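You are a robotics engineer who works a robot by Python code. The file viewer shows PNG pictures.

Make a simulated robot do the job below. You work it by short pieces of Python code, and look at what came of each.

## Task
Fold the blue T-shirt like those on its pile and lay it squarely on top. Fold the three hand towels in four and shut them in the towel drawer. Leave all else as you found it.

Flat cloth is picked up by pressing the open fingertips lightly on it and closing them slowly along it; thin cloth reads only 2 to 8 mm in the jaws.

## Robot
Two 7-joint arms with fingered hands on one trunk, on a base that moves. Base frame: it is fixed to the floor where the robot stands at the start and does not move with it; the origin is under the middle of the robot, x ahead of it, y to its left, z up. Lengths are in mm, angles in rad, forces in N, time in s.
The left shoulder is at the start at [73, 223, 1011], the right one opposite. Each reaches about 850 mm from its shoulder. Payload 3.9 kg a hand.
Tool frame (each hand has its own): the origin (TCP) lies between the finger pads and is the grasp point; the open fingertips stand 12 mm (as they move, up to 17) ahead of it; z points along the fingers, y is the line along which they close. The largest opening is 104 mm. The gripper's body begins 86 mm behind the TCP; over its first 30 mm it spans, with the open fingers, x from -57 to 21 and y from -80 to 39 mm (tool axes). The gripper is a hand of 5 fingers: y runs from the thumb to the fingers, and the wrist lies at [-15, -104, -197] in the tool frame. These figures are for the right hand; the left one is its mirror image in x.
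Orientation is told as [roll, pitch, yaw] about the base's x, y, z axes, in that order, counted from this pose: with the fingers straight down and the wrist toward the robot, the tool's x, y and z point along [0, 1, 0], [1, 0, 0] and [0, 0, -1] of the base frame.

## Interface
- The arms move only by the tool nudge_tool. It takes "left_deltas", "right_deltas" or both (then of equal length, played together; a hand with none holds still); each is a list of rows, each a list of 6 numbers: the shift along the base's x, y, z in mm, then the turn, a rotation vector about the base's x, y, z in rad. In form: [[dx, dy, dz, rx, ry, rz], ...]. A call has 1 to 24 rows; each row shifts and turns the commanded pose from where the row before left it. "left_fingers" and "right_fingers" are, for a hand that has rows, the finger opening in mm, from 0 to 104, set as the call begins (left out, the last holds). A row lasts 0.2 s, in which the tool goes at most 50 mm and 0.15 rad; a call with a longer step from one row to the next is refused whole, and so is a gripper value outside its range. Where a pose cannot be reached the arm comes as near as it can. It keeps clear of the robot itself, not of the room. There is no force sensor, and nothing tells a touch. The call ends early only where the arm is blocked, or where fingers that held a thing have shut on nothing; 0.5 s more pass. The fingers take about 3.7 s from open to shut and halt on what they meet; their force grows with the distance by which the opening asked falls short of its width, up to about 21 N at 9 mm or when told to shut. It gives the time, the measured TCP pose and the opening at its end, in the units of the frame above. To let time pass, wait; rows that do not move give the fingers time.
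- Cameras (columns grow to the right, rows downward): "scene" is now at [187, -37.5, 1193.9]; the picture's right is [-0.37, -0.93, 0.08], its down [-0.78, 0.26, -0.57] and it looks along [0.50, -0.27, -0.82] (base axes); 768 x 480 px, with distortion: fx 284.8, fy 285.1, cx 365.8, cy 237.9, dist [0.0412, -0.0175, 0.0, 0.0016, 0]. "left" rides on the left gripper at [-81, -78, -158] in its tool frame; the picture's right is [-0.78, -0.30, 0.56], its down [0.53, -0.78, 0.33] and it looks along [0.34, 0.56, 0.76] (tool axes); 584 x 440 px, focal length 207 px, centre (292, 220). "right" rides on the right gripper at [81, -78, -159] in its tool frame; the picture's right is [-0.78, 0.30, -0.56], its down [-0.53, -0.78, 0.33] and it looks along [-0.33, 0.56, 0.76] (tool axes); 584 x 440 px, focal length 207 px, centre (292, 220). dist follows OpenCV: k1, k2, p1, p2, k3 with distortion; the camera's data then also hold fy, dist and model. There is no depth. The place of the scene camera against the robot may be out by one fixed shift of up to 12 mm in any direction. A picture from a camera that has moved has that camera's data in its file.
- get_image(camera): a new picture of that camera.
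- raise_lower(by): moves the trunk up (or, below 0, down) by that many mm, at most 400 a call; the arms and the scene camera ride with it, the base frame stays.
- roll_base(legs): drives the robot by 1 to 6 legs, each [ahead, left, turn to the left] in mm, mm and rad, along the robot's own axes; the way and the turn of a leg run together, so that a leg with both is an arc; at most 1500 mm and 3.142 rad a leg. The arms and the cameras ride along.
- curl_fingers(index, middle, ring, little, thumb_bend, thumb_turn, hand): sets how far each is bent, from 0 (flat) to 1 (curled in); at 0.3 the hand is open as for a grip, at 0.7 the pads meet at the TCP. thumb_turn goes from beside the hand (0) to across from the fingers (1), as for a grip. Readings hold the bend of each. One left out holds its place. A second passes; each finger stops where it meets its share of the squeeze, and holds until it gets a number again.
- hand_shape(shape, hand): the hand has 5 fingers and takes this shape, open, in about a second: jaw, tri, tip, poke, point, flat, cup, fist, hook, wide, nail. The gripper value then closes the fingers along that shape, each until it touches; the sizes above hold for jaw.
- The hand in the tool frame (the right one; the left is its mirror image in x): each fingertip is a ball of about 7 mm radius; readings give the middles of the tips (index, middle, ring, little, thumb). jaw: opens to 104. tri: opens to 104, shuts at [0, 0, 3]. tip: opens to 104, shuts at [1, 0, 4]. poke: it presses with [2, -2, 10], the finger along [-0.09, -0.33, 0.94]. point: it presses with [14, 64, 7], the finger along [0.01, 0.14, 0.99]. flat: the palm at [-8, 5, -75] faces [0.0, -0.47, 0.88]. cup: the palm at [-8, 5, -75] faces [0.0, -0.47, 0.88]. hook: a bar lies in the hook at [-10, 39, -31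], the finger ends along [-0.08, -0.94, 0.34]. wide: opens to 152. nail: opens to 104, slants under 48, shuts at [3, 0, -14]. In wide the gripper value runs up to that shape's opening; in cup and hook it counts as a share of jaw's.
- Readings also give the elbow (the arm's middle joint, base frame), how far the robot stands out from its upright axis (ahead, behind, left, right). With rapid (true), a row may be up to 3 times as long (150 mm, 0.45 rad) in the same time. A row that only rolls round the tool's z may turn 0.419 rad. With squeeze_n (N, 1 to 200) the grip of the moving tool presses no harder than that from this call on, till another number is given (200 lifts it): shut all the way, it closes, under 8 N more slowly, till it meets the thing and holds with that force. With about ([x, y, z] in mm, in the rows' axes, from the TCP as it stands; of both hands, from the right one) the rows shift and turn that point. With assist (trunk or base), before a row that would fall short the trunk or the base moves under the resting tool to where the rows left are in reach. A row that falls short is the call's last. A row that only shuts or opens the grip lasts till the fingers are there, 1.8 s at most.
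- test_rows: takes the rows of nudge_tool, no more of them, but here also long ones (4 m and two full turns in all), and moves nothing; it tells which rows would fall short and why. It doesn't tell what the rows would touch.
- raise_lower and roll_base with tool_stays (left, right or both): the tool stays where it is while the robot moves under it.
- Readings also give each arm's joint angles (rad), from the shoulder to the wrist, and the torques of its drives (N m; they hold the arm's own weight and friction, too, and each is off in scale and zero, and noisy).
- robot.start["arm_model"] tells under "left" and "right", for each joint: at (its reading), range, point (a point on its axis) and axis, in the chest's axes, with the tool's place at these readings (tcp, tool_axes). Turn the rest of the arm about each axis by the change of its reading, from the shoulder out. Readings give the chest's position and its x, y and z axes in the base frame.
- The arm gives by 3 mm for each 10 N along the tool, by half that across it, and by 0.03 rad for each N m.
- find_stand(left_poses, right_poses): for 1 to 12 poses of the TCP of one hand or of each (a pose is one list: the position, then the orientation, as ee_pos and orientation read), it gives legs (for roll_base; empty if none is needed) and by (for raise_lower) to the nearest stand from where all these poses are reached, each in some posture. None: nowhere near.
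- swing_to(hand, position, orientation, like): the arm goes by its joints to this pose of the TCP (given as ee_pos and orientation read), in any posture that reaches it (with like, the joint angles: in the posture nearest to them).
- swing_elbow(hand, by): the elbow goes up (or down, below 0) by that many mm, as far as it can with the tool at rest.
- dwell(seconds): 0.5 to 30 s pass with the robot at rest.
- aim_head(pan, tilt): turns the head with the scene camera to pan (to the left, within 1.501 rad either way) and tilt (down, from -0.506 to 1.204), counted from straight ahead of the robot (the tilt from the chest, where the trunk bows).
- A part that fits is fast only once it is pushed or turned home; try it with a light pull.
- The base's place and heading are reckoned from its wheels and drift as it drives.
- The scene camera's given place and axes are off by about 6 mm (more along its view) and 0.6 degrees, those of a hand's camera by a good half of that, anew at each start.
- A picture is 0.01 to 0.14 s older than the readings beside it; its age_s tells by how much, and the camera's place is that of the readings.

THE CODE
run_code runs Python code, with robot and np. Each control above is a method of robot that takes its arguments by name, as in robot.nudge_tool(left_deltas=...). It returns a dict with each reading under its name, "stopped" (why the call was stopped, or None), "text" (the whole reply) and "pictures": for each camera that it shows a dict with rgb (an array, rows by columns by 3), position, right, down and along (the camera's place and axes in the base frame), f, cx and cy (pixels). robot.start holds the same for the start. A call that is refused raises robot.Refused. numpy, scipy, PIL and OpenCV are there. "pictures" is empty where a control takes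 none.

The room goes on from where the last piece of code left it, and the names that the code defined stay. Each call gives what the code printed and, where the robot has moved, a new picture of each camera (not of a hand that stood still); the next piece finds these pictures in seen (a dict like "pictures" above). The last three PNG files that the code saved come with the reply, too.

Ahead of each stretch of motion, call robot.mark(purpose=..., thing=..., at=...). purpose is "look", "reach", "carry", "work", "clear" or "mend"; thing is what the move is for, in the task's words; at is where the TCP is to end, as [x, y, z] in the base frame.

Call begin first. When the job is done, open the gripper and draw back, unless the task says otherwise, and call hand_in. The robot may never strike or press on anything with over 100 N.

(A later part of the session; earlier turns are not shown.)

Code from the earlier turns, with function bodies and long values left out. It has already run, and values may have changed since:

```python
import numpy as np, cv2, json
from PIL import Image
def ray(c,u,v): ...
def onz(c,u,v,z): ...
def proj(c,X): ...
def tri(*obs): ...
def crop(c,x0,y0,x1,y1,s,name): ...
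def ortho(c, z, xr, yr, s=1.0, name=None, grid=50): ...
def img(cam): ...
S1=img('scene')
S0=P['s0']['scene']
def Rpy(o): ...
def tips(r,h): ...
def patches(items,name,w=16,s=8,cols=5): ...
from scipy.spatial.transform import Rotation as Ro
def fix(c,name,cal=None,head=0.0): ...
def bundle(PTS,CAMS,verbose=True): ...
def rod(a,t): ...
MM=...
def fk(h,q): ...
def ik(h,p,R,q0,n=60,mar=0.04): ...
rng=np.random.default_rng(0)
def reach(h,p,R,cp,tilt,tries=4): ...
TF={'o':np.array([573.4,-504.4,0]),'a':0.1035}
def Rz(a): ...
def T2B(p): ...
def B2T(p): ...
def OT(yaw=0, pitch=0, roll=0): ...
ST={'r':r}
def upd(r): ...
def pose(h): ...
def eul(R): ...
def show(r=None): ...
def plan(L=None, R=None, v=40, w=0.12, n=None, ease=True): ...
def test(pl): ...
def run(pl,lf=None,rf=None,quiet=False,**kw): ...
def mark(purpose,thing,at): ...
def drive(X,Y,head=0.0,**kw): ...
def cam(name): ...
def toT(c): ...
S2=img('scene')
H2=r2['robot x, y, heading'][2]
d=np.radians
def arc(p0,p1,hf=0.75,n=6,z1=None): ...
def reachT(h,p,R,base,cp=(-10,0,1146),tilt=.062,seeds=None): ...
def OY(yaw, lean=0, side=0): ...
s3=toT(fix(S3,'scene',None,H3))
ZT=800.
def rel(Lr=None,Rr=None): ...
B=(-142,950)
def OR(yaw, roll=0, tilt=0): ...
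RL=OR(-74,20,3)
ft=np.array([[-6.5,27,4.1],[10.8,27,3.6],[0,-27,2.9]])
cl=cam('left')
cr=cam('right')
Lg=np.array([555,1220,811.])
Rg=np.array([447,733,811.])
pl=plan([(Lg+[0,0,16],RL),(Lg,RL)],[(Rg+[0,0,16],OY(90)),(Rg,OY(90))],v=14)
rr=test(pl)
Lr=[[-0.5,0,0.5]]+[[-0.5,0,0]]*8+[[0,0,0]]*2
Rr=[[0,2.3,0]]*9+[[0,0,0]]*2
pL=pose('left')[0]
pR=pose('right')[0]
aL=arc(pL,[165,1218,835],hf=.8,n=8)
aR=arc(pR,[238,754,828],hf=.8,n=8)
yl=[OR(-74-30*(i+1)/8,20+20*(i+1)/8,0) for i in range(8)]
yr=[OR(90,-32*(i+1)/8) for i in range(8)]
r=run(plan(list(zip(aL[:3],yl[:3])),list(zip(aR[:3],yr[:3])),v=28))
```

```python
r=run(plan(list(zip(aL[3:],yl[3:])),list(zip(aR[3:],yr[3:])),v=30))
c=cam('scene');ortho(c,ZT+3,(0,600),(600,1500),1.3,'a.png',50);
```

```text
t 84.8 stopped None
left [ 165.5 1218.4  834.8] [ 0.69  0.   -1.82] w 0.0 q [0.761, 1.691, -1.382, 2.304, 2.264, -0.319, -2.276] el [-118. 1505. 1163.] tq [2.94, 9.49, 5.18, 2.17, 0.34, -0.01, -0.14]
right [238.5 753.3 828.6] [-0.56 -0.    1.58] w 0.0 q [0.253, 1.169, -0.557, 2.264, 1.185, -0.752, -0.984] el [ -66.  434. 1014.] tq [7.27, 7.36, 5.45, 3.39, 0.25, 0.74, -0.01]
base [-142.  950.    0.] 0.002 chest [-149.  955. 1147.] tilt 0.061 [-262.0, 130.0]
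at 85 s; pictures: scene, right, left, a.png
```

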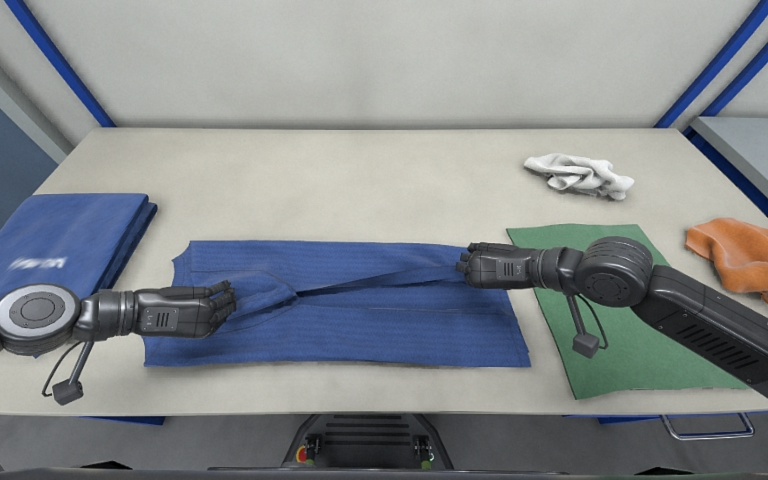

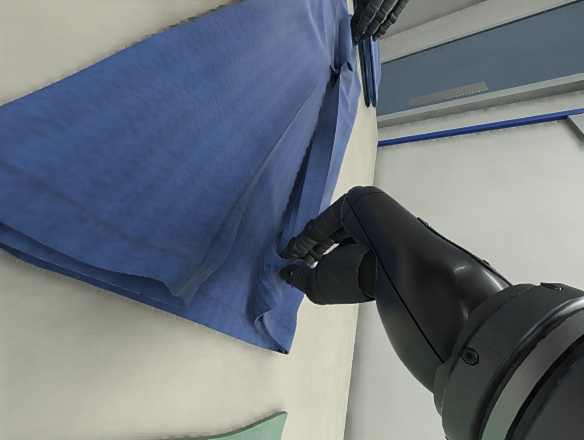

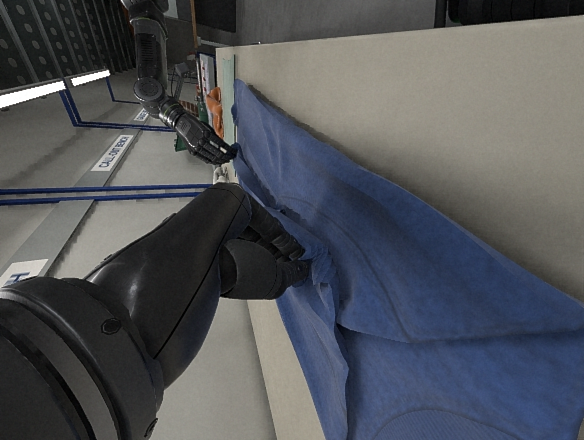

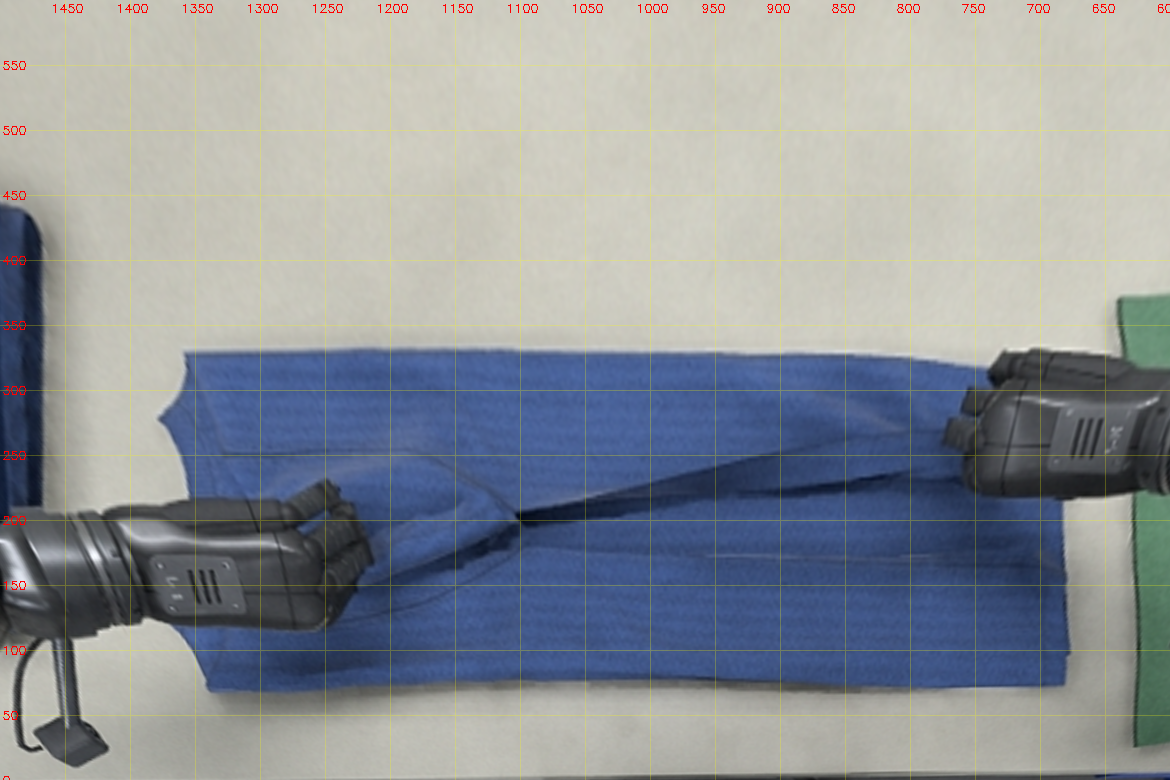

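```python
cr=cam('right');crop(cr,170,150,370,380,4,'a.png'); print(onz(cr,287,354,803),onz(cr,186,304,808))
cl=cam('left');crop(cl,220,130,420,440,3,'b.png')
crop(c,130,220,560,390,3,'c.png')
```

```text
[336.917 688.458 803.   ] [174.025 687.64  808.   ]
at 85 s; pictures: a.png, b.png, c.png
```

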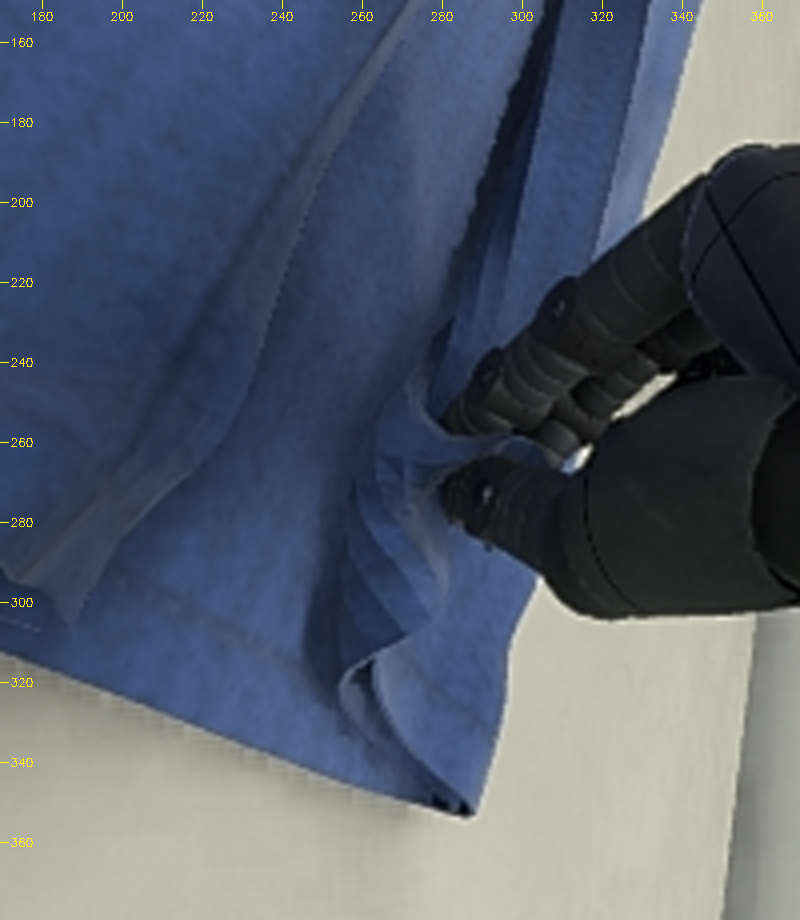

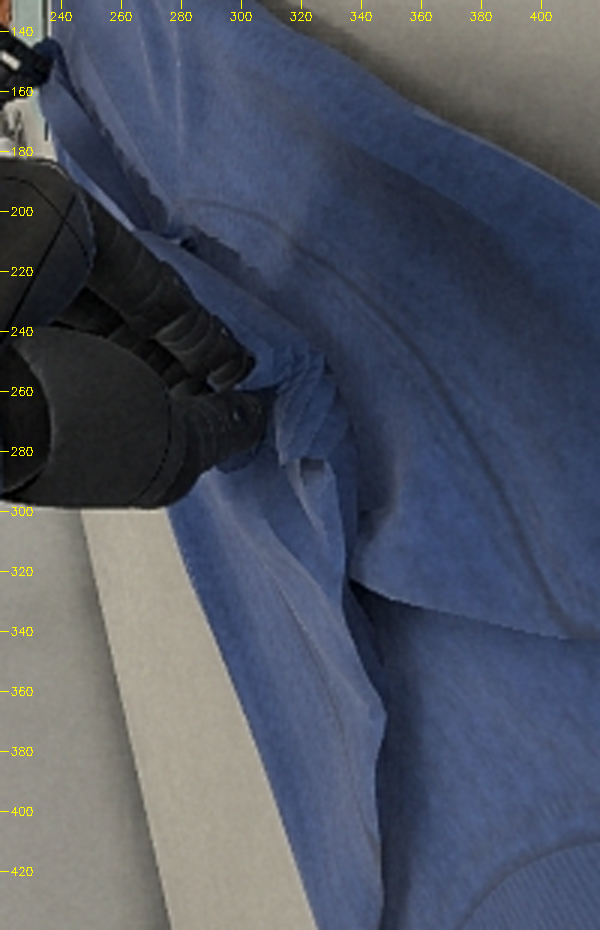

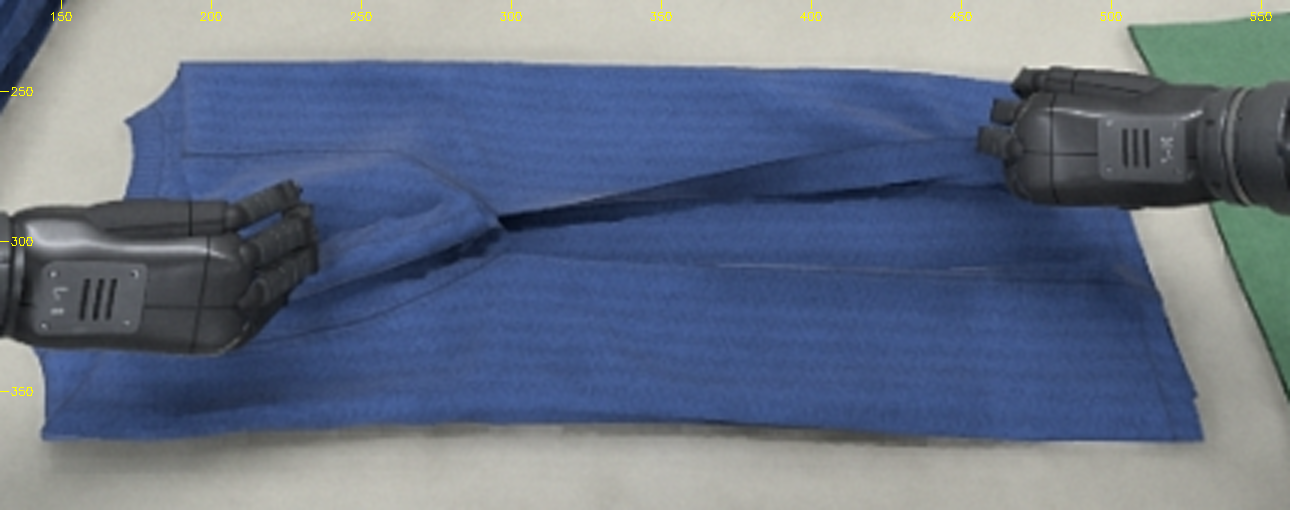

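```python
mark("clear","blue T-shirt",[170,720,890])
pL,RL=pose('left');pR,RR=pose('right')
L=[(pL+[-3,1,1],RL),(pL+[-18,3,4],RL),(pL+[-42,6,14],RL),(pL+[-45,15,70],OR(-100,15))]
R=[(pR+[-2,-3,1],RR),(pR+[-18,-12,2],RR),(pR+[-45,-22,8],RR),(pR+[-55,-28,70],OR(90,-10))]
pl=plan(L,R,v=9,n=13); rr=test(pl)
r=run(pl,lf=52,rf=52)
c=cam('scene');ortho(c,ZT+3,(0,600),(600,1500),1.3,'a.png',50);
```

```text
N 13 every row is in reach
left fingertips at the last pose, as now bent (base frame): [[565.0, 728.0, 899.0], [579.0, 732.0, 903.0], [593.0, 733.0, 912.0], [604.0, 730.0, 928.0], [568.0, 741.0, 902.0]]
right fingertips at the last pose, as now bent (base frame): [[675.0, 240.0, 892.0], [692.0, 240.0, 896.0], [707.0, 239.0, 903.0], [720.0, 241.0, 918.0], [683.0, 228.0, 895.0]]
t 87.9 stopped None
left [ 119.9 1232.7  905.3] [ 0.26  0.   -1.74] w 51.3 q [0.565, 1.841, -0.838, 2.386, 2.185, -0.761, -1.571] el [-131. 1497. 1216.] tq [2.41, 9.66, 5.57, 0.41, 0.58, 0.06, -0.2]
right [182.9 725.4 898.3] [-0.18  0.    1.57] w 52.4 q [0.429, 1.304, -0.438, 2.29, 1.698, -1.124, -0.883] el [ -59.  418. 1064.] tq [7.11, 7.79, 6.02, 1.61, 0.52, 0.59, 0.06]
base [-142.  950.    0.] 0.002 chest [-149.  955. 1147.] tilt 0.061 [-262.0, 130.0]
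at 88 s; pictures: scene, right, left, a.png
```

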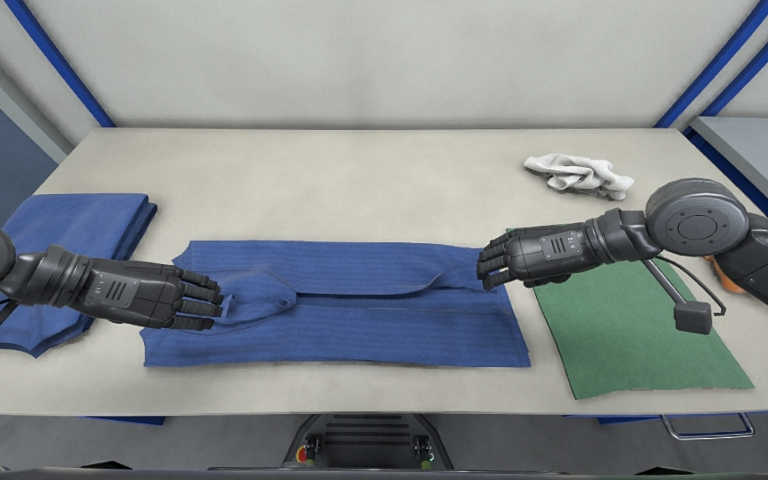

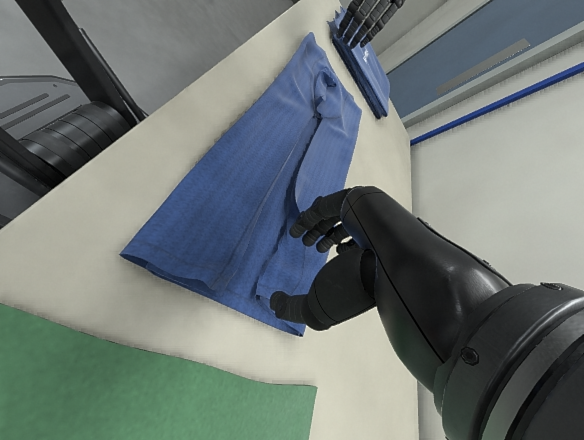

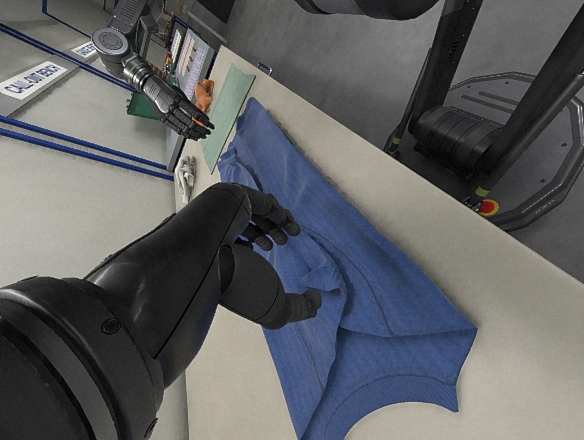

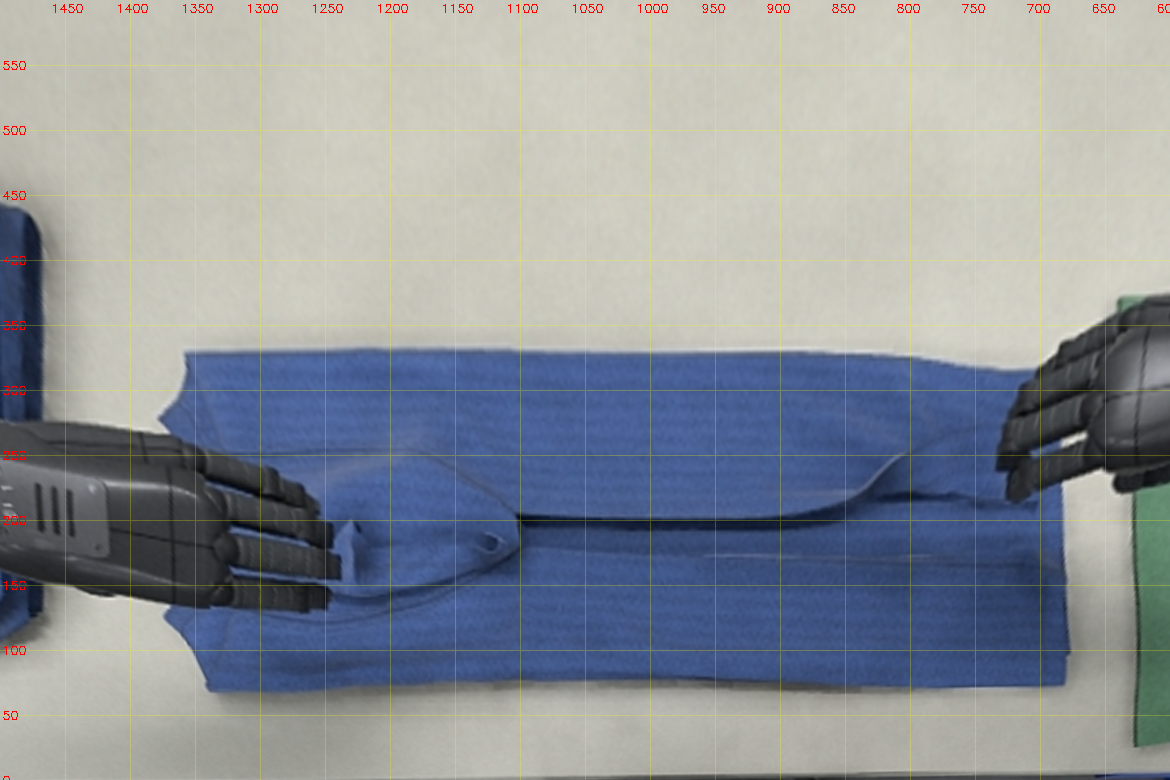

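```python
def margin(h,q):
    rg=MM[h]['rg']; return np.minimum(q-rg[:,0],rg[:,1]-q).min()
def ok(h,p,R_,B,**k):
    q=reachT(h,p,R_,B,**k); return '  -  ' if q is None else '%.2f '%margin(h,q)
for X in (-250,-290):
  print('X',X)
  for Y in (1100,1150,1200,1250,1300):
    print(' start',Y,ok('right',[108,1316,815],OY(5,0,0),(X,Y)),ok('right',[108,1230,980],OY(5,0,15),(X,Y)),'|',[ok('left',[292,1328,815],OY(-10,0,sd),(X,Y)) for sd in (0,-20)],ok('left',[292,1230,980],OY(-10,0,10),(X,Y)))
  for Y in (600,650,700,750,800,850):
    print(' end',Y,[ok('right',[108,740,835],OY(0,0,sd),(X,Y)) for sd in (20,42)],ok('right',[108,840,980],OY(5,0,15),(X,Y)),'|',[ok('left',[292,730,835],OY(0,0,sd),(X,Y)) for sd in (20,42,60)])
```

```text
X -250
 start 1100 0.04  0.04  | ['0.77 ', '0.84 '] 0.20 
 start 1150 0.26  0.04  | ['0.70 ', '0.81 '] 0.17 
 start 1200 0.24  0.04  | ['0.64 ', '0.79 '] 0.16 
 start 1250 0.23  0.04  | ['0.59 ', '0.80 '] 0.16 
 start 1300 0.25    -   | ['0.56 ', '0.77 '] 0.19 
 end 600 ['0.41 ', '0.45 '] 0.04  | ['0.27 ', '0.14 ', '0.10 ']
 end 650 ['0.41 ', '0.34 '] 0.06  | ['0.24 ', '0.12 ', '0.11 ']
 end 700 ['0.29 ', '0.26 '] 0.04  | ['0.24 ', '0.13 ', '0.13 ']
 end 750 ['0.20 ', '0.20 '] 0.04  | ['0.25 ', '0.13 ', '  -  ']
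 end 800 ['0.13 ', '0.18 '] 0.05  | ['0.16 ', '  -  ', '  -  ']
 end 850 ['0.10 ', '0.18 '] 0.04  | ['0.04 ', '  -  ', '  -  ']
X -290
 start 1100 0.04  0.07  | ['0.82 ', '1.02 '] 0.29 
 start 1150 0.15  0.05  | ['0.75 ', '0.98 '] 0.27 
 start 1200 0.33  0.06  | ['0.70 ', '0.97 '] 0.26 
 start 1250 0.32  0.10  | ['0.66 ', '0.85 '] 0.27 
 start 1300 0.34  0.16  | ['0.59 ', '0.73 '] 0.28 
 end 600 ['0.50 ', '0.55 '] 0.04  | ['0.37 ', '0.25 ', '0.21 ']
 end 650 ['0.51 ', '0.45 '] 0.11  | ['0.35 ', '0.24 ', '0.22 ']
 end 700 ['0.40 ', '0.37 '] 0.07  | ['0.35 ', '0.23 ', '0.07 ']
 end 750 ['0.31 ', '0.32 '] 0.05  | ['0.26 ', '0.06 ', '  -  ']
 end 800 ['0.25 ', '0.29 '] 0.06  | ['0.11 ', '  -  ', '  -  ']
 end 850 ['0.22 ', '0.30 '] 0.09  | ['  -  ', '  -  ', '  -  ']
at 88 s; pictures: none, as the robot has not moved
```

```python
for hd in (25,40):
 for X in (-230,-280):
  for dy in (-150,-250,-350):
    Bs=(X,1320+dy,d(hd)); Be=(X,730+dy,d(hd))
    print(hd,X,dy,'start L',ok('left',[108,1316,815],OY(5,0,0),Bs),ok('left',[108,1316,815],OY(5,0,-20),Bs),'R',ok('right',[292,1328,815],OY(0,0,0),Bs),
      'apex',ok('left',[108,1280,980],OY(5,0,15),Bs),ok('right',[292,1280,980],OY(5,0,15),Bs),
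      'end L',ok('left',[108,730,835],OY(0,0,42),Be),ok('left',[108,730,835],OY(0,0,60),Be),'R',ok('right',[292,730,835],OY(10,0,42),Be),
      'pick',ok('left',[115,730,820],OY(90),Be),ok('right',[285,730,820],OY(90),Be))
```

```text
25 -230 -150 start L 0.36  0.36  R 0.25  apex 0.05  0.16  end L 0.08  0.04  R 0.61  pick 0.07  0.75 
25 -230 -250 start L 0.35  0.42  R 0.28  apex 0.05  0.19  end L 0.07  0.06  R 0.83  pick 0.07  0.59 
25 -230 -350 start L 0.44  0.58  R   -   apex 0.07  0.32  end L 0.30  0.08  R 0.23  pick 0.06  0.26 
25 -280 -150 start L 0.54  0.54  R 0.36  apex 0.06  0.28  end L 0.05  0.08  R 0.78  pick 0.09  0.75 
25 -280 -250 start L 0.52  0.59  R 0.28  apex 0.05  0.31  end L 0.17  0.05  R 0.81  pick 0.07  0.53 
25 -280 -350 start L 0.61  0.75  R   -   apex 0.14  0.33  end L 0.35  0.19  R 0.26  pick 0.05    -  
40 -230 -150 start L 0.54  0.55  R 0.14  apex 0.05  0.10  end L 0.10  0.05  R 0.41  pick 0.10  0.76 
40 -230 -250 start L 0.53  0.64  R 0.21  apex 0.04  0.07  end L 0.23  0.06  R 0.62  pick 0.09  0.80 
40 -230 -350 start L 0.66  0.82  R 0.31  apex 0.19  0.15  end L 0.42  0.25  R 0.87  pick 0.07  0.66 
40 -280 -150 start L 0.37  0.49  R 0.25  apex 0.07  0.23  end L 0.16  0.09  R 0.56  pick 0.04  0.82 
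40 -280 -250 start L 0.57  0.67  R 0.32  apex 0.13  0.19  end L 0.32  0.18  R 0.76  pick 0.08  0.81 
40 -280 -350 start L 0.72  0.79  R 0.32  apex 0.27  0.27  end L 0.49  0.49  R 0.87  pick 0.08  0.63
at 88 s; pictures: none, as the robot has not moved
```

```python
mark("reach","blue T-shirt, shoulders",[108,1316,815])
drive(-250,970,d(40))
pl=plan([([108,1312,875],OY(0,0,-8))],[([292,1322,875],OY(0,0,0))]); rr=test(pl)
if 'every row' in rr['text']:
    r=run(pl,lf=48,rf=48)
    c=cam('scene');ortho(c,ZT+3,(-50,800),(600,1850),1.0,'a.png',50);
```

```text
t 90.3 stopped None
left [-218.5 1353.1  905. ] [ 0.26  0.   -1.06] w 51.3 q [0.565, 1.841, -0.84, 2.386, 2.185, -0.759, -1.573] el [-581. 1402. 1216.] tq [2.95, 10.77, 5.34, 0.7, 0.72, 0.14, -0.19]
right [147.9 996.1 897.9] [-0.18  0.    2.25] w 52.4 q [0.429, 1.304, -0.438, 2.29, 1.696, -1.122, -0.883] el [ 151.  605. 1064.] tq [6.2, 8.86, 6.09, 2.23, 0.58, 0.71, 0.04]
base [-242.  972.    0.] 0.675 chest [-255.  967. 1147.] tilt 0.061 [-262.0, 129.0]
N 22 every row is in reach
left fingertips at the last pose, as now bent (base frame): [[578.0, 809.0, 872.0], [577.0, 826.0, 870.0], [576.0, 842.0, 871.0], [575.0, 859.0, 882.0], [511.0, 808.0, 873.0]]
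right fingertips at the last pose, as now bent (base frame): [[758.0, 850.0, 871.0], [760.0, 834.0, 871.0], [762.0, 818.0, 874.0], [766.0, 803.0, 887.0], [692.0, 838.0, 873.0]]
t 95.9 stopped None
left [ 107.9 1312.9  875.8] [-0.14  0.    0.  ] w 48.1 q [0.925, 0.508, -0.873, 1.829, 0.934, -1.309, 0.358] el [-273. 1425.  964.] tq [10.78, 1.88, 6.62, 3.42, -0.06, 0.56, -0.2]
right [ 291.4 1322.6  875.1] [-0.  0. -0.] w 47.4 q [1.115, -0.035, -0.792, 1.068, 0.047, -1.73, 1.258] el [ 128. 1020.  996.] tq [18.66, -2.22, 3.08, 4.89, -0.71, 0.27, 0.03]
base [-242.  972.    0.] 0.675 chest [-253.  970. 1147.] tilt 0.063 [-262.0, 129.0]
at 96 s; pictures: scene, right, left, a.png
```

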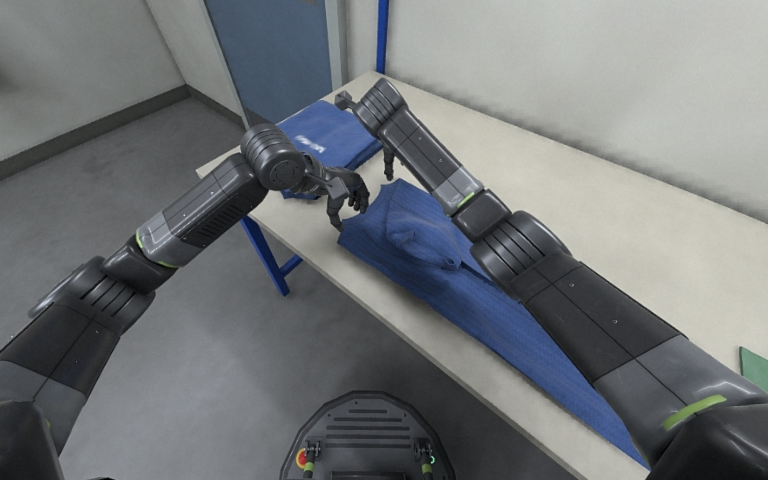

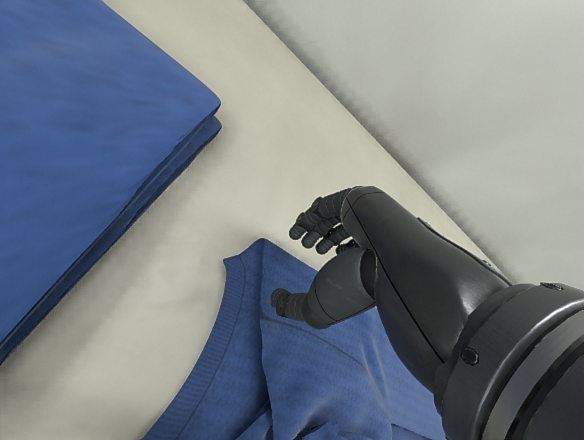

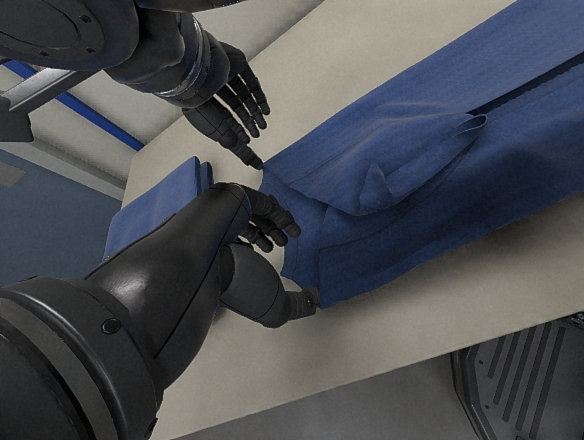

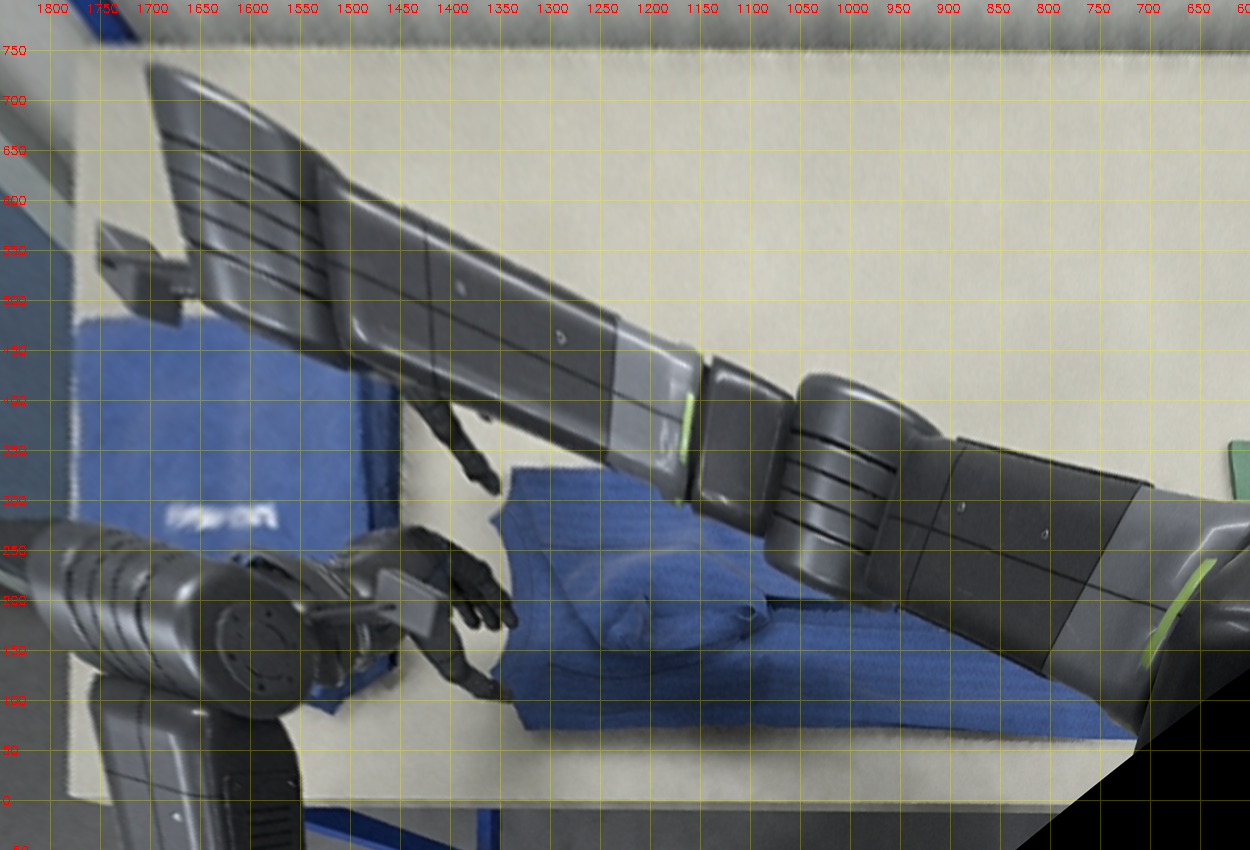

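```python
def edgepts(c,axis,pos,rng_,sign,half=45):
    out=[]
    for t in rng_:
        k=np.arange(-half,half+1)
        Pn=np.stack([pos+sign*k,np.full(k.size,t),np.full(k.size,ZT)],1) if axis==0 else np.stack([np.full(k.size,t),pos+sign*k,np.full(k.size,ZT)],1)
        uv,dd=proj(c,Pn)
        if dd.min()<50 or uv.min()<2 or uv[:,0].max()>c['rgb'].shape[1]-3 or uv[:,1].max()>c['rgb'].shape[0]-3: continue
        Q=Pn-c['position']
        if (np.hypot(Q@c['right'],Q@c['down'])>1.75*dd).any(): continue
        v=cv2.remap(c['rgb'].astype('f4'),uv[:,0].astype('f4')[None],uv[:,1].astype('f4')[None],cv2.INTER_LINEAR)[0]
        g=v.mean(1); beige=(g>115)&(v[:,0]-v[:,2]>3)&(abs(v[:,0]-v[:,1])<16)
        # k runs from the table outward
        for i in range(8,k.size-5):
            ref=g[i-8:i-3].mean()
            if beige[i-8:i-3].all() and g[i-8:i-3].std()<4 and g[i]<ref-16:
                lo=g[i:i+4].min(); th=(ref+max(lo,ref-50))/2; j=i-3
                while j<k.size-1 and g[j]>th: j+=1
                out.append(Pn[j-1]+(Pn[j]-Pn[j-1])*np.clip((g[j-1]-th)/max(g[j-1]-g[j],1e-3),0,1)); break
    return np.array(out)
def fitline(Pn,axis):
    if len(Pn)<5: return None
    t=Pn[:,1-axis];y=Pn[:,axis];best=None
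    for _ in range(300):
        i,j=rng.choice(len(t),2,replace=False)
        if abs(t[i]-t[j])<50: continue
        m=(y[i]-y[j])/(t[i]-t[j])
        if abs(m)>.08: continue
        inl=abs(y-y[i]-m*(t-t[i]))<2
        if best is None or inl.sum()>best.sum(): best=inl
    if best is None or best.sum()<5: return None
    return np.polyfit(t[best],y[best],1),int(best.sum()),(t[best].min(),t[best].max())
def edges(c):
    return (fitline(edgepts(c,0,0,range(20,1780,10),-1),0),fitline(edgepts(c,1,1785,range(10,740,6),1),1),fitline(edgepts(c,1,0,range(10,740,6),-1),1))
for cc in (toT(fix(S0,'scene')),toT(fix(S1,'scene')),toT(fix(S2,'scene',None,H2)),s3,c): print(edges(cc))
cl=cam('left');cr=cam('right')
a=ortho(cl,ZT+4,(30,380),(1100,1500),2,None,50);b=ortho(cr,ZT+4,(30,380),(1100,1500),2,None,50);Image.fromarray(np.hstack([a,b])).save('a.png')
```

```text
((array([-0.005,  5.595]), 82, (np.float64(20.0), np.float64(830.0))), None, (array([ 0.009, -2.669]), 119, (np.float64(10.0), np.float64(736.0))))
((array([-0.008,  6.846]), 124, (np.float64(270.0), np.float64(1770.0))), (array([  -0.001, 1792.005]), 28, (np.float64(10.0), np.float64(658.0))), None)
((array([-0.01 , 11.497]), 137, (np.float64(310.0), np.float64(1720.0))), (array([   0.019, 1791.454]), 35, (np.float64(106.0), np.float64(670.0))), (array([0.013, 4.437]), 31, (np.float64(532.0), np.float64(736.0))))
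((array([-0.011, 13.38 ]), 112, (np.float64(320.0), np.float64(1550.0))), (array([   0.014, 1794.617]), 35, (np.float64(478.0), np.float64(682.0))), (array([0.016, 0.36 ]), 51, (np.float64(424.0), np.float64(736.0))))
((array([ 0.007, -7.901]), 74, (np.float64(840.0), np.float64(1770.0))), (array([  -0.01 , 1784.214]), 53, (np.float64(10.0), np.float64(682.0))), None)
at 96 s; pictures: a.png
```

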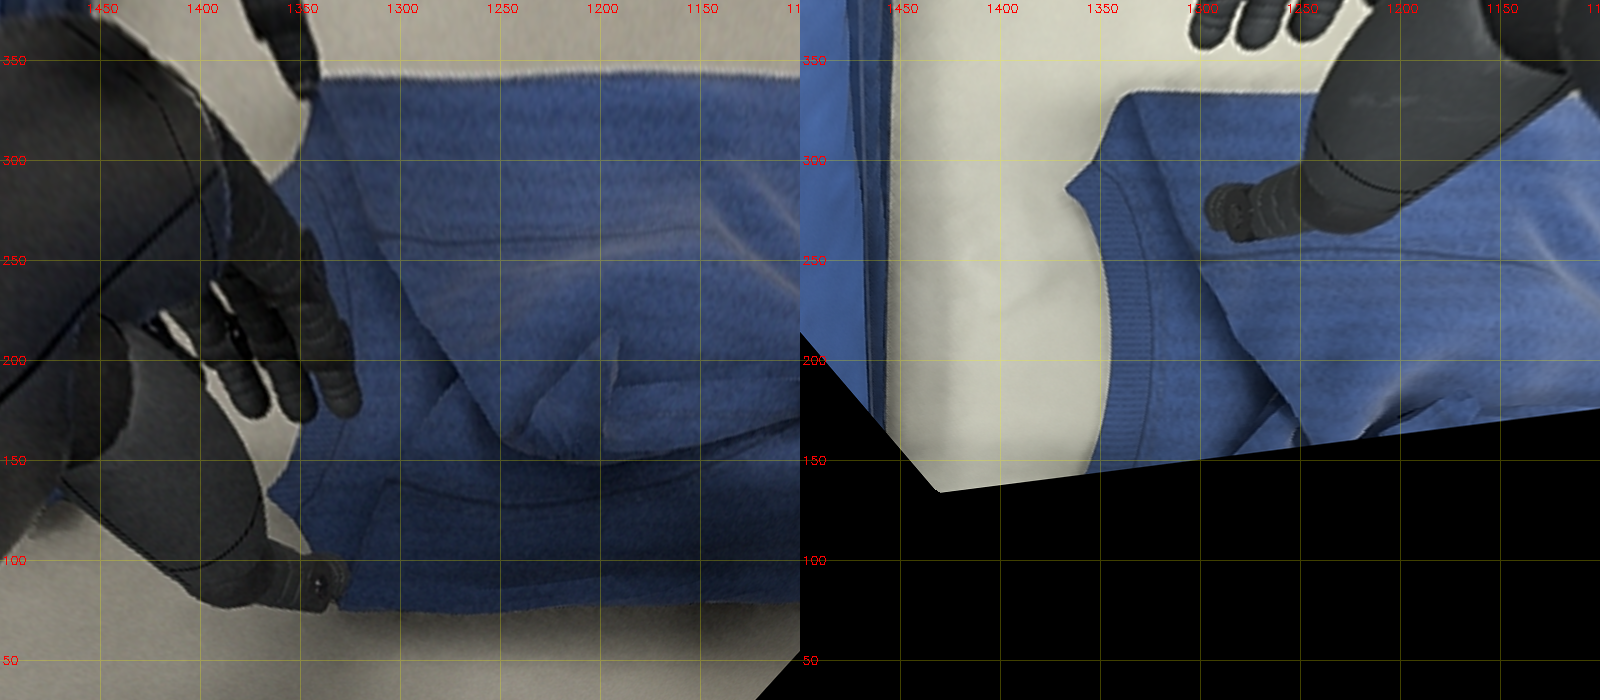

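```python
def reloc(c=None,verbose=True):
    c=c or cam('scene'); f,l,r_=edges(c)
    if verbose: print('edges',f,l,r_)
    if f is None or f[1]<20: return c
    m,b=f[0]; a=-np.arctan(m) if f[2][1]-f[2][0]>400 else 0; ym=(f[2][0]+f[2][1])/2; p0=np.array([m*ym+b,ym,0])
    ey=Rz(a)@[0,1,0]; ys=[];w=[]
    by=B2T([*ST['r']['robot x, y, heading'][:2],0])[1]
    for e,Y in((l,1796),(r_,2)):
        if e is not None and e[1]>=12:
            xm=(e[2][0]+e[2][1])/2; q=np.array([xm,np.polyval(e[0],xm),0]); ys.append(Y-(q-p0)@ey); w.append(1/(100+abs(by-Y))**2)
    y0=np.average(ys,weights=w) if ys else ym
    o=p0-ey*y0; TF['o']=T2B(o); TF['a']+=a
    if verbose: print('shift',o.round(1),round(a,4))
    return toT(c)
Lg=T2B([112,1314,813.5]);Rg=T2B([296,1318,813.5]); Hm=T2B([200,668,800])
c=reloc(c); Lg=B2T(Lg);Rg=B2T(Rg);print(Lg,Rg,B2T(Hm))
RL=OY(0,0,-10);RR=OY(0,0,0)
pl=plan([(Lg+[0,0,16],RL),(Lg,RL)],[(Rg+[0,0,16],RR),(Rg-[0,0,.5],RR)],v=14); rr=test(pl)
if 'every row' in rr['text']:
    r=run(pl)
    for h in('left','right'): print(B2T(tips(r,h)).round(1))
```

```text
edges (array([ 0.007, -7.901]), 74, (np.float64(840.0), np.float64(1770.0))) (array([  -0.01 , 1784.214]), 53, (np.float64(10.0), np.float64(682.0))) None
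shift [ -8. -13.   0.] -0.0066
[ 111.275 1327.762  813.5  ] [ 295.244 1332.969  813.5  ] [203.512 682.353 800.   ]
N 6 every row is in reach
left fingertips at the last pose, as now bent (base frame): [[581.0, 810.0, 810.0], [579.0, 827.0, 808.0], [578.0, 843.0, 808.0], [579.0, 860.0, 818.0], [517.0, 810.0, 811.0]]
right fingertips at the last pose, as now bent (base frame): [[762.0, 846.0, 809.0], [763.0, 829.0, 809.0], [766.0, 813.0, 812.0], [769.0, 798.0, 825.0], [699.0, 834.0, 810.0]]
t 97.5 stopped None
left [ 111.8 1327.5  816.1] [-0.17 -0.    0.  ] w 48.4 q [0.829, 0.496, -0.899, 1.73, 0.902, -1.169, 0.278] el [-285. 1423.  942.] tq [7.61, 2.67, 5.02, 3.11, 0.11, 0.09, -0.22]
right [ 295.  1332.5  814.7] [ 0.   -0.01  0.  ] w 47.5 q [1.03, -0.028, -0.812, 1.011, 0.003, -1.599, 1.3] el [ 119. 1023.  971.] tq [17.11, -3.58, 2.57, 4.33, -0.21, 0.24, 0.01]
base [-240.  983.    0.] 0.682 chest [-253.  981. 1147.] tilt 0.062 [-262.0, 129.0]
[[ 143.8 1321.8  813.7]
 [ 142.9 1337.9  810.3]
 [ 142.2 1353.7  811.8]
 [ 145.9 1371.5  820.9]
 [  80.3 1326.6  813.5]]
[[ 325.1 1338.7  811.3]
 [ 326.8 1321.4  810.9]
 [ 327.8 1305.7  814. ]
 [ 328.4 1290.9  826.5]
 [ 263.3 1332.3  810.8]]
at 98 s; pictures: scene, right, left
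```

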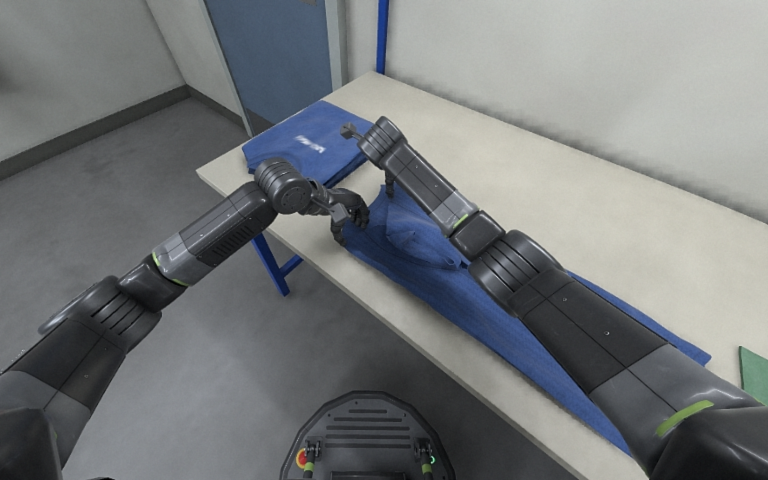

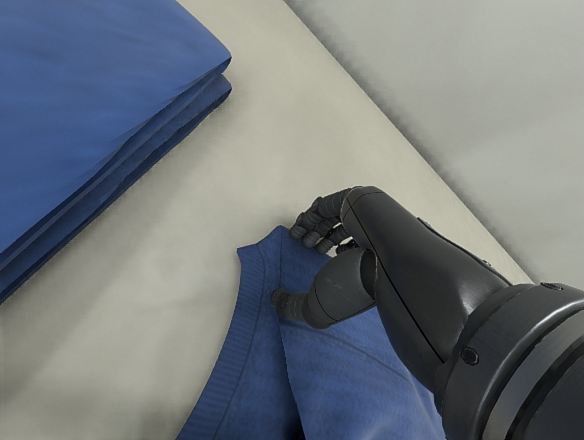

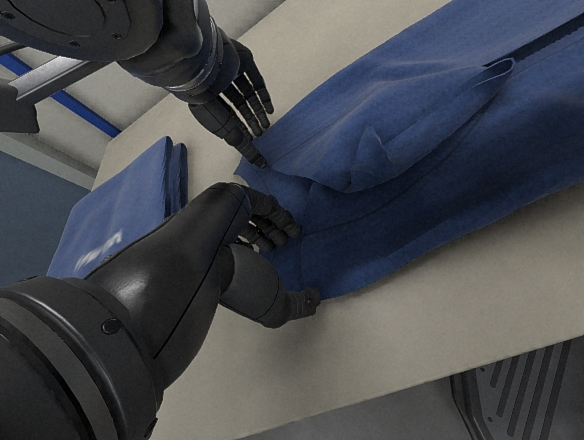

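```python
mark("work","blue T-shirt, fold in half",[130,735,830])
r=run(rel([[0,0,-0.7,d(10),0,0]],[[0,0,-0.7,0,0,0]]),quiet=True)
Lr=[[2.2,0,0]]*8+[[0,0,0]]*2
Rr=[[-2.2,0,0]]*8+[[0,0,0]]*2
r=run(rel(Lr,Rr),lf=0,rf=0)
for h in('left','right'): print(r[h+'_fingertips'],r[h+'_bend'])
pL=pose('left')[0];pR=pose('right')[0]
L=[(pL+[0,-8,40],OY(0,0,2)),([pL[0],1262,965],OY(0,0,15))]
R=[(pR+[0,-8,40],OY(0,0,2)),([pR[0],1266,965],OY(3,0,15))]
pl=plan(L,R,v=25); rr=test(pl)
if 'every row' in rr['text']:
    r=run(pl)
    for h in('left','right'): print(r[h+'_fingertips'],r[h+'_bend'])
```

```text
Traceback (most recent call last):
  File "code42", line 3, in <module>
    r=run(rel([[0,0,-0.7,d(10),0,0]],[[0,0,-0.7,0,0,0]]),quiet=True)
  File "code9", line 72, in run
    r=upd(robot.nudge_tool(**a,**kw))
          ~~~~~~~~~~~~~~~~^^^^^^^^^^
Refused: row 1 steps farther than a row can; nothing moved
at 98 s; pictures: scene
```

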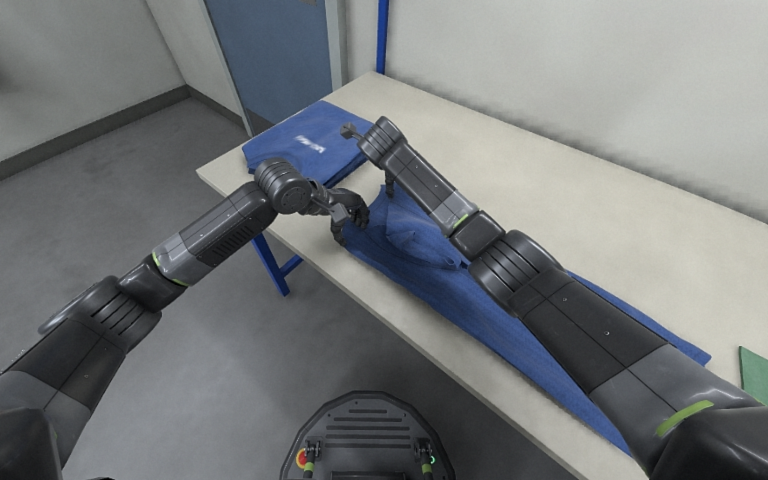

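```python
r=run(rel([[0,0,-0.4,d(5),0,0]]*2,[[0,0,-0.4,0,0,0]]*2),quiet=True)
Lr=[[2.2,0,0]]*8+[[0,0,0]]*2
Rr=[[-2.2,0,0]]*8+[[0,0,0]]*2
r=run(rel(Lr,Rr),lf=0,rf=0)
for h in('left','right'): print(r[h+'_fingertips'],r[h+'_bend'])
pL=pose('left')[0];pR=pose('right')[0]
L=[(pL+[0,-8,40],OY(0,0,2)),([pL[0],1262,965],OY(0,0,15))]
R=[(pR+[0,-8,40],OY(0,0,2)),([pR[0],1266,965],OY(3,0,15))]
pl=plan(L,R,v=25); rr=test(pl)
if 'every row' in rr['text']:
    r=run(pl)
    for h in('left','right'): print(r[h+'_fingertips'],r[h+'_bend'])
```

```text
t 101.0 stopped None
left [ 129.  1326.9  815.2] [0. 0. 0.] w 0.0 q [0.874, 0.431, -0.974, 1.73, 0.712, -1.225, 0.321] el [-261. 1416.  944.] tq [8.27, 1.09, 4.58, 2.0, -0.31, 0.22, -0.28]
right [ 277.8 1332.5  815.2] [ 0.   -0.    0.01] w 0.0 q [1.004, -0.033, -0.819, 1.066, -0.01, -1.642, 1.316] el [ 114. 1022.  964.] tq [14.82, -3.08, 2.47, 4.01, -0.21, 0.05, 0.03]
base [-240.  983.    0.] 0.682 chest [-253.  980. 1147.] tilt 0.062 [-262.0, 129.0]
[[-5.0, 2.8, 4.1], [10.6, 4.4, 4.5], [27.1, 0.5, 0.9], [43.4, 1.9, -11.8], [1.2, -13.7, 2.8]] [0.7, 0.71, 0.72, 0.72, 0.66, 1.0]
[[6.7, 5.2, 4.0], [-10.7, 3.3, 4.6], [-27.3, 0.0, -0.1], [-42.2, 1.4, -12.7], [-0.6, -14.4, 4.2]] [0.7, 0.71, 0.72, 0.72, 0.69, 1.0]
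N 8 every row is in reach
left fingertips at the last pose, as now bent (base frame): [[576.0, 746.0, 957.0], [576.0, 763.0, 961.0], [570.0, 778.0, 970.0], [571.0, 789.0, 985.0], [560.0, 750.0, 960.0]]
right fingertips at the last pose, as now bent (base frame): [[725.0, 775.0, 959.0], [727.0, 760.0, 956.0], [725.0, 743.0, 955.0], [728.0, 726.0, 964.0], [708.0, 767.0, 958.0]]
t 104.2 stopped None
left [ 129.5 1261.8  962.4] [ 0.26  0.01 -0.  ] w 0.0 q [1.185, 0.229, -1.045, 1.939, 0.639, -1.737, 0.518] el [-168. 1408. 1015.] tq [10.58, -0.07, 6.78, 2.71, -0.66, 0.22, -0.2]
right [ 277.  1266.6  962.3] [ 0.26 -0.01  0.05] w 0.0 q [1.042, 0.272, -0.728, 1.709, 0.258, -1.881, 1.365] el [178. 944. 980.] tq [17.4, -1.03, 4.6, 3.73, -0.71, 0.43, 0.07]
base [-240.  983.    0.] 0.682 chest [-251.  980. 1147.] tilt 0.063 [-262.0, 129.0]
[[-6.3, 4.6, 5.6], [13.0, 2.9, 4.1], [27.1, 0.5, 0.9], [43.4, 1.9, -11.8], [0.0, -12.1, 3.3]] [0.69, 0.71, 0.72, 0.72, 0.67, 1.0]
[[4.3, 4.8, 5.3], [-10.9, 5.2, 3.7], [-27.6, 1.2, -0.4], [-42.2, 1.4, -12.7], [-0.8, -11.0, 4.7]] [0.69, 0.7, 0.71, 0.72, 0.69, 1.0]
at 104 s; pictures: scene, right, left
```

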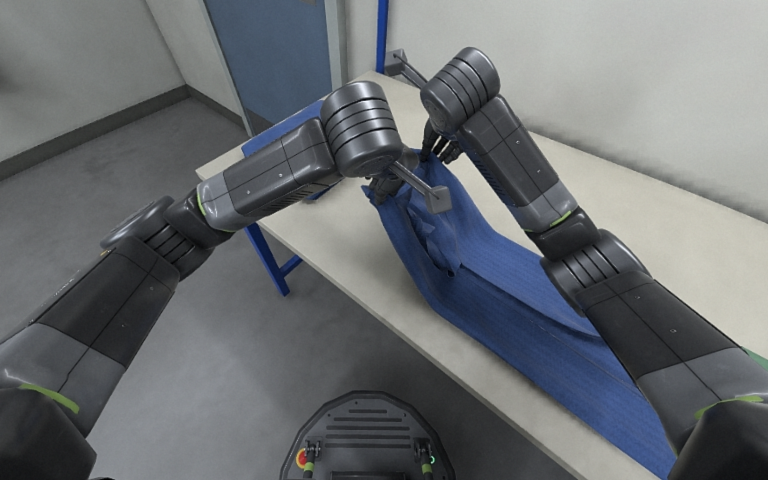

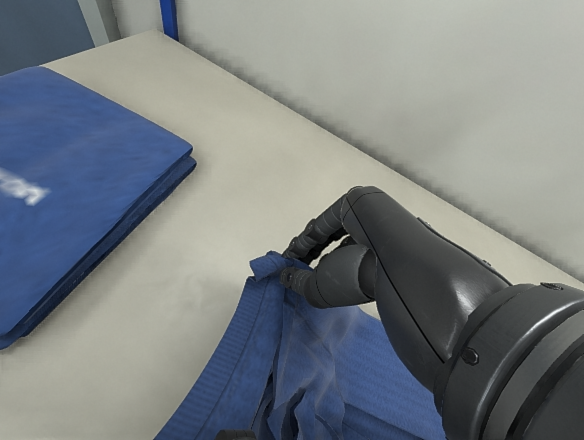

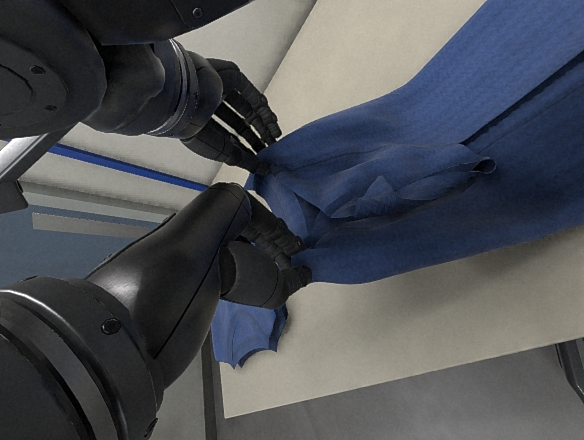

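```python
b=ST['r']['robot x, y, heading']; bT=B2T([b[0],b[1],0]); hd=b[2]-TF['a']
r=drive(bT[0],bT[1]-430,hd)
c=reloc(); show()
ortho(c,ZT+5,(-50,500),(400,1400),1.3,'a.png',50);
```

```text
t 107.2 stopped None
left [129.2 832.6 962.5] [0.27 0.   0.  ] w 0.0 q [1.183, 0.232, -1.049, 1.946, 0.632, -1.735, 0.52] el [-171.  977. 1014.] tq [11.3, -1.17, 6.34, 2.28, -0.6, 0.49, -0.2]
right [276.9 838.4 962.7] [ 0.26 -0.01  0.06] w 0.0 q [1.042, 0.274, -0.726, 1.71, 0.26, -1.881, 1.365] el [181. 515. 980.] tq [16.71, -0.74, 4.73, 3.51, -0.58, 0.59, -0.01]
base [-240.  552.    0.] 0.686 chest [-249.  547. 1147.] tilt 0.063 [-262.0, 129.0]
edges (array([-0.002,  0.623]), 113, (np.float64(430.0), np.float64(1770.0))) (array([  -0.003, 1792.14 ]), 33, (np.float64(10.0), np.float64(688.0))) None
shift [ 0.6 -5.7  0. ] 0.0019
t 107.2 stopped None
left [130.2 838.1 962.5] [0.27 0.   0.  ] w 0.0 q [1.183, 0.232, -1.049, 1.946, 0.632, -1.735, 0.52] el [-170.  983. 1014.] tq [11.3, -1.17, 6.34, 2.28, -0.6, 0.49, -0.2]
right [277.9 843.6 962.7] [ 0.26 -0.01  0.06] w 0.0 q [1.042, 0.274, -0.726, 1.71, 0.26, -1.881, 1.365] el [181. 520. 980.] tq [16.71, -0.74, 4.73, 3.51, -0.58, 0.59, -0.01]
base [-240.  558.    0.] 0.684 chest [-248.  554. 1147.] tilt 0.063 [-262.0, 129.0]
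at 107 s; pictures: scene, right, left, a.png
```

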